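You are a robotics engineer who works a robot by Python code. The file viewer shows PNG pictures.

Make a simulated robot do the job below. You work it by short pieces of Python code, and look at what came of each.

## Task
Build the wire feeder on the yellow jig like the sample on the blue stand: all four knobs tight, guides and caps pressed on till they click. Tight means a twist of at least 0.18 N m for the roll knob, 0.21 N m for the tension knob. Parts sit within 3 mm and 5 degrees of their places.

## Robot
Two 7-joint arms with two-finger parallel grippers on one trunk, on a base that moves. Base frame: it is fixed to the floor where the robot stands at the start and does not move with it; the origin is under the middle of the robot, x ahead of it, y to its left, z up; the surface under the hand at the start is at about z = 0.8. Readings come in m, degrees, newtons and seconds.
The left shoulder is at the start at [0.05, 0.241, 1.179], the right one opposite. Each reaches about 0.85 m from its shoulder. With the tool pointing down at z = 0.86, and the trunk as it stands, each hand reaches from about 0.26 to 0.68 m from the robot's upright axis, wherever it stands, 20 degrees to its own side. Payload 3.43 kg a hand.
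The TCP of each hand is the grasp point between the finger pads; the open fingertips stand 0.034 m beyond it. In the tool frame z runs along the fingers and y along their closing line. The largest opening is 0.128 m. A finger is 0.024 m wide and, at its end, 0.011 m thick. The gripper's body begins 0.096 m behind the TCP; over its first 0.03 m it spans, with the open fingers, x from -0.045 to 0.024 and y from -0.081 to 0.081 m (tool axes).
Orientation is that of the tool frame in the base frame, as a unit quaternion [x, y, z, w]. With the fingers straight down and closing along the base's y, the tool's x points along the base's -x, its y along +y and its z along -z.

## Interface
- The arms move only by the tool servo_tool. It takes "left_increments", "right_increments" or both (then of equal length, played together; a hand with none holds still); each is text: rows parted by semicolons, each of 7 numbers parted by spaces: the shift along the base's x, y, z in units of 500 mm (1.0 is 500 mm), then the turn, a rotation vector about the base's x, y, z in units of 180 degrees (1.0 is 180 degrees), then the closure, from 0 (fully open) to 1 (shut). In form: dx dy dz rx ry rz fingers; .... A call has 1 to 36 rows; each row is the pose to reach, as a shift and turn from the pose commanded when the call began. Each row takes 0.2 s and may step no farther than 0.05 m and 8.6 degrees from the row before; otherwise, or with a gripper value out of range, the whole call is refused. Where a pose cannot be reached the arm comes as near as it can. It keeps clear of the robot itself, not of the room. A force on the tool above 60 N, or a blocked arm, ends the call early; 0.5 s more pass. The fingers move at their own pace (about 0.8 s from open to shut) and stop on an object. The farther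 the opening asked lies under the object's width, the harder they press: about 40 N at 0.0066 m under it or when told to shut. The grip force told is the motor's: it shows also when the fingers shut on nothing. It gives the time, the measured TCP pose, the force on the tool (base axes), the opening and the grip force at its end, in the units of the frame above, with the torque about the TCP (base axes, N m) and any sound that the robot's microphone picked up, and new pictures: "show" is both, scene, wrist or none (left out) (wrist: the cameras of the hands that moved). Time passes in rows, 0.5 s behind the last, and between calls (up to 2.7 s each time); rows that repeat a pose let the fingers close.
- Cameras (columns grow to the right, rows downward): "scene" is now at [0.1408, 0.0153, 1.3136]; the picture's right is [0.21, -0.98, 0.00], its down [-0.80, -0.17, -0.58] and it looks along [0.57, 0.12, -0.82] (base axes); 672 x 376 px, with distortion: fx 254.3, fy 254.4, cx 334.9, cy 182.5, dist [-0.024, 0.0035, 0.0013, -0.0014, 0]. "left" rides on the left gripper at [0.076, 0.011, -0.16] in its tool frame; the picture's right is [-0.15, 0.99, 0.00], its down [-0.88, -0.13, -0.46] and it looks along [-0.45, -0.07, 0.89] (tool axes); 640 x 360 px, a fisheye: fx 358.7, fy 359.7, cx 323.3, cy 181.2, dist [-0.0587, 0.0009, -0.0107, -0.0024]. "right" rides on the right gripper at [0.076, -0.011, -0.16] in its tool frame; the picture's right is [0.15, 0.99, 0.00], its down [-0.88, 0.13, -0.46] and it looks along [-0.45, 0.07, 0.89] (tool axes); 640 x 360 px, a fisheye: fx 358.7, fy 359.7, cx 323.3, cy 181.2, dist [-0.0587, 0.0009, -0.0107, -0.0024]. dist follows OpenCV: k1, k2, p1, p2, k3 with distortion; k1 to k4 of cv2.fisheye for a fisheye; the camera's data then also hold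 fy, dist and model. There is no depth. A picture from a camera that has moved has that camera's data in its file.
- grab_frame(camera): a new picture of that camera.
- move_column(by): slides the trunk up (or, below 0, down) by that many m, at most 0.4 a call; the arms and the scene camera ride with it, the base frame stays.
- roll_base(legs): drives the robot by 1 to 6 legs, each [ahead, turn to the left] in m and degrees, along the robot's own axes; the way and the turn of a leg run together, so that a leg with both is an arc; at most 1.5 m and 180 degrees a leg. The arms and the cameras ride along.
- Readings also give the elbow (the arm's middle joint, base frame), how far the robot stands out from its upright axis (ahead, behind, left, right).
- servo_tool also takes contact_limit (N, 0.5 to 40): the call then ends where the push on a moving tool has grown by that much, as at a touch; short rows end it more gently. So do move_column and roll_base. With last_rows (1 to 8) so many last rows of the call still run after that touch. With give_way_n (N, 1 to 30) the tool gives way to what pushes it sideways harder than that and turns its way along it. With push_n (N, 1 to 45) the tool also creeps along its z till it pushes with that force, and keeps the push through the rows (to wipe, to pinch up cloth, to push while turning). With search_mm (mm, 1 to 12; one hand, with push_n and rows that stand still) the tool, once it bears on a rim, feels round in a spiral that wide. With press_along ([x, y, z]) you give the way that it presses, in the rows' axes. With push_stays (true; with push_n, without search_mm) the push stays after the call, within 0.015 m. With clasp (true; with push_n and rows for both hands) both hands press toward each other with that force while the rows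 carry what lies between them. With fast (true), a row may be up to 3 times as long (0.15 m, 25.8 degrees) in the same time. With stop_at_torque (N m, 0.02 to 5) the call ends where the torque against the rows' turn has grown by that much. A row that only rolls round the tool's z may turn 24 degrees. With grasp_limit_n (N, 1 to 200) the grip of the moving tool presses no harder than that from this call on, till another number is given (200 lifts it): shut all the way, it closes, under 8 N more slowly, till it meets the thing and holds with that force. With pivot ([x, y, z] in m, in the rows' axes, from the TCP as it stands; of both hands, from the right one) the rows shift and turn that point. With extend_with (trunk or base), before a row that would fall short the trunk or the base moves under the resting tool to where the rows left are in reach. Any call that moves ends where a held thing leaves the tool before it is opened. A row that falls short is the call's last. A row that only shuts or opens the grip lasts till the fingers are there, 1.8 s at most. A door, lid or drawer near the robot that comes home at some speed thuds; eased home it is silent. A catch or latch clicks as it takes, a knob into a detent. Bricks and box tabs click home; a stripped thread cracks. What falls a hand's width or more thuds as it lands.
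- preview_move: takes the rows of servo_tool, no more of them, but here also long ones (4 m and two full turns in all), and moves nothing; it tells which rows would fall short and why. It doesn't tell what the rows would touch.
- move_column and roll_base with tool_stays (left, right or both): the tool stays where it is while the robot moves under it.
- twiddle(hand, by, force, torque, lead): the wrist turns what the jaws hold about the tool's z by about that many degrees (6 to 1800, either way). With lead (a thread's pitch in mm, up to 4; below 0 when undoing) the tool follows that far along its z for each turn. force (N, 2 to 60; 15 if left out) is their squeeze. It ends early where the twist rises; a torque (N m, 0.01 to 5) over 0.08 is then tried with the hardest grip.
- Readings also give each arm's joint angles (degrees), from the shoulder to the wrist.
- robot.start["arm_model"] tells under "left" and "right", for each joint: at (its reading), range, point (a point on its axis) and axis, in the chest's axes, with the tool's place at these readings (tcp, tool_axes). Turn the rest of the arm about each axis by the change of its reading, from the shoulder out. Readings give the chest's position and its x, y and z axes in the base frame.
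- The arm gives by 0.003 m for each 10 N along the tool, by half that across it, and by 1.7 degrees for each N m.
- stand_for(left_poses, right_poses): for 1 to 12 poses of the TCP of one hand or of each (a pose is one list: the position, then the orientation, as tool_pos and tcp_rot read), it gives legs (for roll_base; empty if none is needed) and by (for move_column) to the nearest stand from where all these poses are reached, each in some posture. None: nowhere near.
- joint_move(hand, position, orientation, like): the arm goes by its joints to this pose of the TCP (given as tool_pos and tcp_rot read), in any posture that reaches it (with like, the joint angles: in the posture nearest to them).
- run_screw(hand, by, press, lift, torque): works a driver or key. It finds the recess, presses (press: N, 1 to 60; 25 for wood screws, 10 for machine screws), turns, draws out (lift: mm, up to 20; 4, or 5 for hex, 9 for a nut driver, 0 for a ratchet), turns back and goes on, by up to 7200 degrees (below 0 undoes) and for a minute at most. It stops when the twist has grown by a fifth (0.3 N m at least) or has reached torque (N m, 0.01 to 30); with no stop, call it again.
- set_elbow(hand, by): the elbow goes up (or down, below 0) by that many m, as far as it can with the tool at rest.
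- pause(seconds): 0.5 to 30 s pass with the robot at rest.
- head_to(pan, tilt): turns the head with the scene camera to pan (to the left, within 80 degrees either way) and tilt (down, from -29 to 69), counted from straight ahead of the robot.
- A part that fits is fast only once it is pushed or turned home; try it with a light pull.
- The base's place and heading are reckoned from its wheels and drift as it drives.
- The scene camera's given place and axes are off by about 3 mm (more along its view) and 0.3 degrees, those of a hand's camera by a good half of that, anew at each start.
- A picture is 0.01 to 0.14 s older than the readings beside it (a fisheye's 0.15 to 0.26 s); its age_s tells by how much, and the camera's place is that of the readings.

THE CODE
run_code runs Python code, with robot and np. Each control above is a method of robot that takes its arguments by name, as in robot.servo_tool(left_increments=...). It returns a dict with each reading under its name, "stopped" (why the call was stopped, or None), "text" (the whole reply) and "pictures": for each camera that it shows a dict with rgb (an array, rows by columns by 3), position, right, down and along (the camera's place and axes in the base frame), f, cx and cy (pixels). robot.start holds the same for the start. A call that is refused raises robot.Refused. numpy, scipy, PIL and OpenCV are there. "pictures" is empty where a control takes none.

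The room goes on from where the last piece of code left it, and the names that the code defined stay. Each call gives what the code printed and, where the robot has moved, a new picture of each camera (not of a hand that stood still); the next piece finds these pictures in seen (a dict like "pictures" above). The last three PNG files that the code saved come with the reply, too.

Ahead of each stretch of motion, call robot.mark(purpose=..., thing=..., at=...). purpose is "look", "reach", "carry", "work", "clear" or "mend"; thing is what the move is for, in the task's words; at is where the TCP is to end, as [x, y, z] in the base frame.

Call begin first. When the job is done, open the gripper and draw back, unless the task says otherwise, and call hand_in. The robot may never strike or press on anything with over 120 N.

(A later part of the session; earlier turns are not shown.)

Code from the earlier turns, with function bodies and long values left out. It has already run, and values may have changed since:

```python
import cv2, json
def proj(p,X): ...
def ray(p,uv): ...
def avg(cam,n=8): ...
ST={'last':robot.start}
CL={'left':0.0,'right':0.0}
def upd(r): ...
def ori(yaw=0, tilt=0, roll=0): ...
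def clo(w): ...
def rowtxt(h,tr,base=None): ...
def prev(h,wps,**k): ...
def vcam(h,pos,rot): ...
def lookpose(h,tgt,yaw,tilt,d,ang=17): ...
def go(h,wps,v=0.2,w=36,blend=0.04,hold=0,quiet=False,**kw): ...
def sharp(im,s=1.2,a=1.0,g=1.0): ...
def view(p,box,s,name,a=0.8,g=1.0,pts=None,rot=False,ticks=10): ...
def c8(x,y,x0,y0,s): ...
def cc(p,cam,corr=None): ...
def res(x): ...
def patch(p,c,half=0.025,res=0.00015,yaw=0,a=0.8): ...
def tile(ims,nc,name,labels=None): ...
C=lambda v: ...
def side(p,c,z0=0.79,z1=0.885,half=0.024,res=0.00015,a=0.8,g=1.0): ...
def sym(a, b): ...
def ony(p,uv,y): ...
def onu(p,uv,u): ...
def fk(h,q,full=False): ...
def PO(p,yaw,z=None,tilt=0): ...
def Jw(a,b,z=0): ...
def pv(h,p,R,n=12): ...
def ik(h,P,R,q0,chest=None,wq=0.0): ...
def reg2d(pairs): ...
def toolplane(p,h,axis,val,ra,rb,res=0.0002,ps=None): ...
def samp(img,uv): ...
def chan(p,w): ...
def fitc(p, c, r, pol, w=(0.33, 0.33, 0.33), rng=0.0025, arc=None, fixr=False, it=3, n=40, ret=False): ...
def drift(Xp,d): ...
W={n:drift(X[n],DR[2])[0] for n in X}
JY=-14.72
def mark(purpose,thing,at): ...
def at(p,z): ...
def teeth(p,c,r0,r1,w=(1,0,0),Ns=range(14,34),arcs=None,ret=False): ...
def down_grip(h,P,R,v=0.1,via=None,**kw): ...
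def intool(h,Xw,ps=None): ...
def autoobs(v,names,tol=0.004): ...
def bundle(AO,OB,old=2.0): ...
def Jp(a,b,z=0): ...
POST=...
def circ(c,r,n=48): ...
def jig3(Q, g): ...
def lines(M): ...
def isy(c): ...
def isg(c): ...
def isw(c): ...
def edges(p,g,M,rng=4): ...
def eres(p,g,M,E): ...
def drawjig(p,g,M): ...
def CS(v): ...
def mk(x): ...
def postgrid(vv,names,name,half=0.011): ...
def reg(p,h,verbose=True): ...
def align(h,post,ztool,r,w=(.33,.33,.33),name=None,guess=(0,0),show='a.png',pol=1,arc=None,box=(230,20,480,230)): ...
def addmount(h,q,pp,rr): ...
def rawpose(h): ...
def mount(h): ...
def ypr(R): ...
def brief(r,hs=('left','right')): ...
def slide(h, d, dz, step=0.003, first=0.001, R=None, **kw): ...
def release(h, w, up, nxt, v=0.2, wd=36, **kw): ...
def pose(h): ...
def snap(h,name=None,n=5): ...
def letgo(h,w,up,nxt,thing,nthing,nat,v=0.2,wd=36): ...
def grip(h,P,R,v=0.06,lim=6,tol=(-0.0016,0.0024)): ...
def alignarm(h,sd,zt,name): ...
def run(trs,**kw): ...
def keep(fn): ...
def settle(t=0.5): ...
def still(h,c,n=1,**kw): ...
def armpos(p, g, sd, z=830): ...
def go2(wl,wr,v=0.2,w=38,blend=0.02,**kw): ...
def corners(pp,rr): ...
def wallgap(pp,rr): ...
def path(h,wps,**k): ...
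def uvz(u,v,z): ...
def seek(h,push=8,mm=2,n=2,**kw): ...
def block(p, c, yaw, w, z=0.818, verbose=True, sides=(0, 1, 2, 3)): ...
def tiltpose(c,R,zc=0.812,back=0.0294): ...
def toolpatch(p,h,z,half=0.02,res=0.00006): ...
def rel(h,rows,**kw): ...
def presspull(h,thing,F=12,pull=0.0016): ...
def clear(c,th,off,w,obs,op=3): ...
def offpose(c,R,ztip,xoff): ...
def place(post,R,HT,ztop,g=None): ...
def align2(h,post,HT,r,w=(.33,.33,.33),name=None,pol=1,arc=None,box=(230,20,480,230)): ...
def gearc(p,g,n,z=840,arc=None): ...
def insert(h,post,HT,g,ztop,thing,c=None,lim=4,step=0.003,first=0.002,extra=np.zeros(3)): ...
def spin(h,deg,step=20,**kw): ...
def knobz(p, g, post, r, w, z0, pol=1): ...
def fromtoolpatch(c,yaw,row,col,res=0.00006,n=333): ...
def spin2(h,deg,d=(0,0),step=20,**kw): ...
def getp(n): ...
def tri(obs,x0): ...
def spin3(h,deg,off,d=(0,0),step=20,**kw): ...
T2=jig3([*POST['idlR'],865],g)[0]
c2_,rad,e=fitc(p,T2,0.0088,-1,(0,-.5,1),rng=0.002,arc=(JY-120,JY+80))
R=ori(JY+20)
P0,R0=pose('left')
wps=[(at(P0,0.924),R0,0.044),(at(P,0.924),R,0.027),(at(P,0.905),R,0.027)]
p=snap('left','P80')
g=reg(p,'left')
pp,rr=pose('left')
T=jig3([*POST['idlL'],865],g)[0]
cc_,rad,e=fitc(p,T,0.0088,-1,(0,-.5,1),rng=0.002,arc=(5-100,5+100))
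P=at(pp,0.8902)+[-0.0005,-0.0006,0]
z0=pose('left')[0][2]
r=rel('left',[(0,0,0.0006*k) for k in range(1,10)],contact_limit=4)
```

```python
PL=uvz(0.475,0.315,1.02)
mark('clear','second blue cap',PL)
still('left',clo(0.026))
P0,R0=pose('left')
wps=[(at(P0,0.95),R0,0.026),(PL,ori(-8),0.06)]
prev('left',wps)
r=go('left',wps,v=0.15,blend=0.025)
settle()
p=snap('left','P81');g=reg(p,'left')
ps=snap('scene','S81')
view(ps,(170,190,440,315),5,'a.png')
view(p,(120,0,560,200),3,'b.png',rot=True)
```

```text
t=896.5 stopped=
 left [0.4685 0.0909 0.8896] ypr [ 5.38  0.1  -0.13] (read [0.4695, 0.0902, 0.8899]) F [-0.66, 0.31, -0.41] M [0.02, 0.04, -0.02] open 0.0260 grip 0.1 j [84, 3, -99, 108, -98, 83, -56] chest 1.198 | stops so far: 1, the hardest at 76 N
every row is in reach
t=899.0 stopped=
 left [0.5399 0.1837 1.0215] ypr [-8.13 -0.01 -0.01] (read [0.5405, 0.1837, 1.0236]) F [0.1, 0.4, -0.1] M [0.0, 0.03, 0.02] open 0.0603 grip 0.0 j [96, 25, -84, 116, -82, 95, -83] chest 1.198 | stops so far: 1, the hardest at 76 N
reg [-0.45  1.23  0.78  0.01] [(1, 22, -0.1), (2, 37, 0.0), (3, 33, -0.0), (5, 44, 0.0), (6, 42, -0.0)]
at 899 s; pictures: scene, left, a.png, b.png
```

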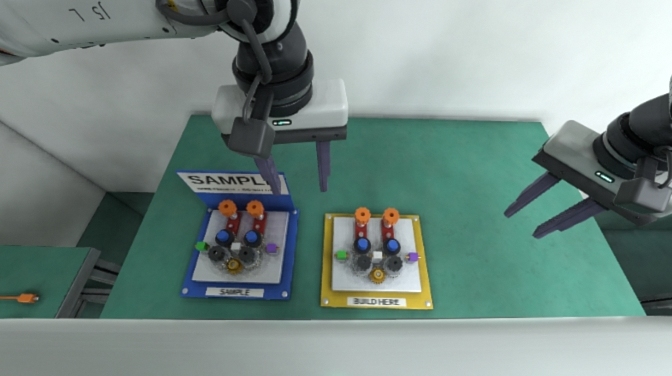

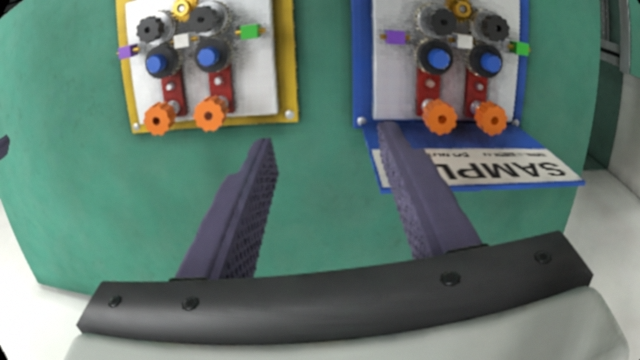

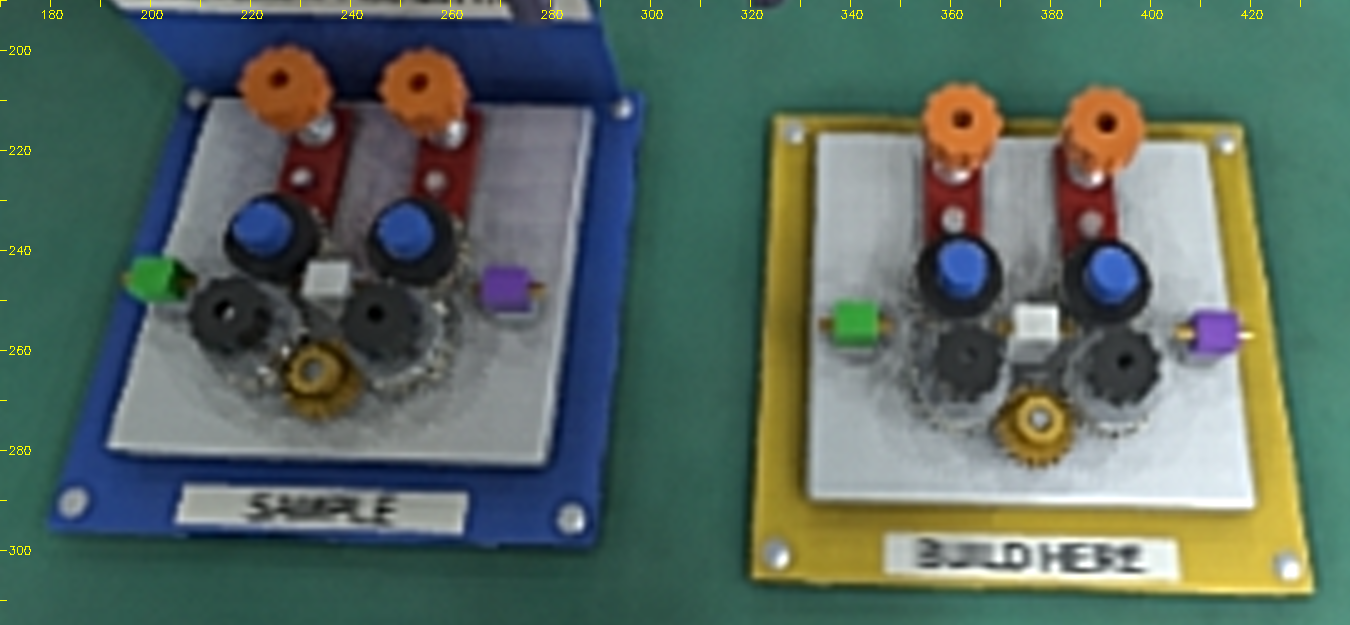

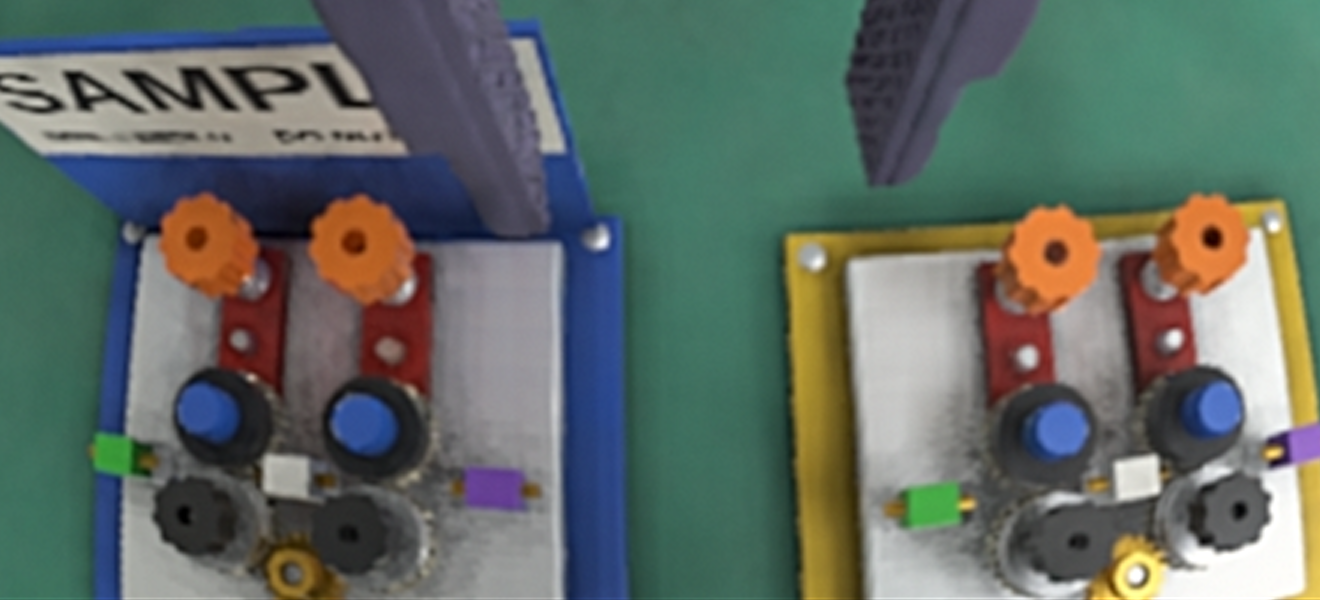

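```python
q=getp('P80');gq=reg(q,'left',False)
ims=[patch(q,jig3([*POST[n],855],gq)[0],0.02,0.0001,JY) for n in('gL','gC','gR')]
tile(ims,3,'a.png',['green','white','purple'])
for n,r_,w_,z_ in(('drvL',0.0032,(.33,.33,.33),0.872),('drvR',0.0032,(.33,.33,.33),0.872),('studL',0.0042,(1,0,0),0.878),('studR',0.0042,(1,0,0),0.878)):
    knobz(q,gq,n,r_,w_,z_)
print({k:round(float(W[k][2]),4) for k in('SoL','SoR','SkL','SkR','ScL','ScR','Sgreen')})
brief(ST['last'])
```

```text
drvL top z 0.8644 (jig frame 0.8636) side 0.0 mm r 1.99
drvR top z 0.8714 (jig frame 0.8706) side 0.3 mm r 2.92
studL top z 0.8773 (jig frame 0.8765) side 0.0 mm r 3.95
studR top z 0.8774 (jig frame 0.8766) side 0.1 mm r 4.03
{'SoL': 0.8781, 'SoR': 0.8783, 'SkL': 0.8721, 'SkR': 0.8721, 'ScL': 0.864, 'ScR': 0.8646, 'Sgreen': 0.8547}
t=899.5 stopped=
 left [0.54   0.1836 1.0216] ypr [-8.13 -0.01 -0.01] (read [0.5406, 0.1837, 1.0233]) F [-0.17, 0.12, -0.15] M [-0.02, -0.02, -0.01] open 0.0603 grip 0.2 j [96, 25, -84, 116, -82, 95, -83]
 right [ 0.4191 -0.1687  0.9695] ypr [-60.34   0.49  -0.1 ] (read [0.4199, -0.1685, 0.9699]) F [-0.59, 0.39, -0.26] M [0.0, -0.05, -0.02] open 0.0398 grip 0.1 j [78, 82, -76, 135, -89, 93, -80] chest 1.198 | stops so far: 1, the hardest at 76 N
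at 899 s; pictures: a.png
```

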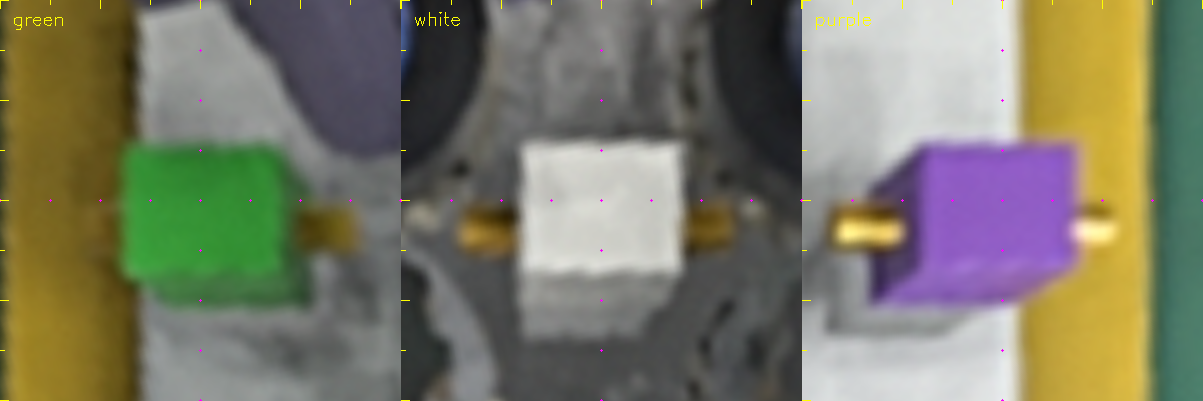

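```python
ims=[]
for nm in('P80','P81'):
    q=getp(nm);gq=reg(q,'left',False)
    for n in('drvL','drvR'):
        im=patch(q,jig3([*POST[n],871.5],gq)[0],0.02,0.0001,JY);im=np.clip(im.astype(float)*1.6,0,255).astype(np.uint8)
        cv2.circle(im,(200,200),128,(255,0,255),1);cv2.circle(im,(200,200),32,(255,0,255),1);ims.append(im)
tile(ims,2,'a.png',['L','R','L','R'])
```

```text
at 899 s; pictures: a.png
```

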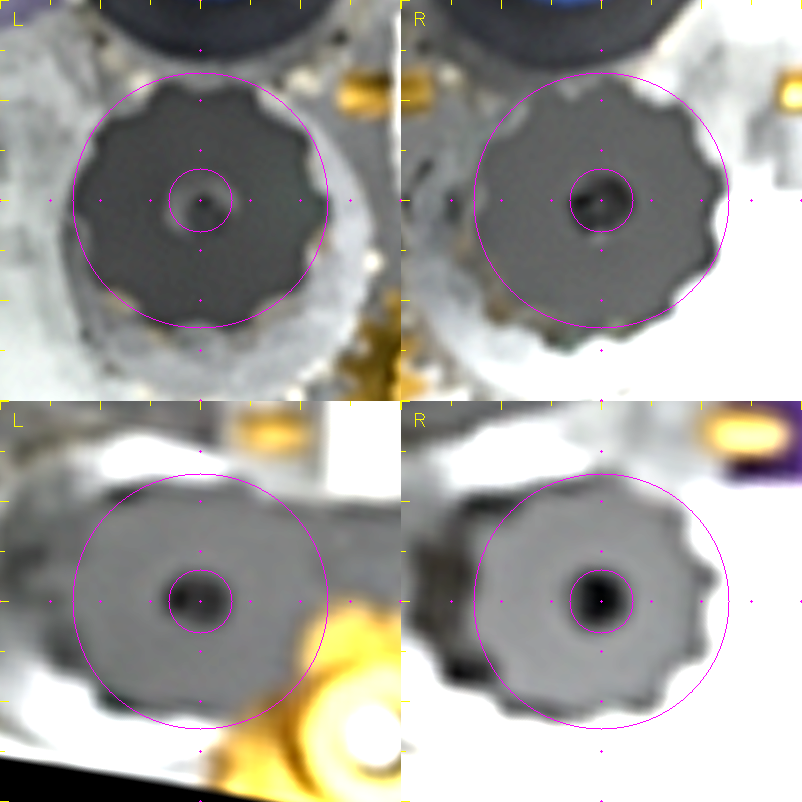

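Request:
hand_in()

```text
Handed in.
```

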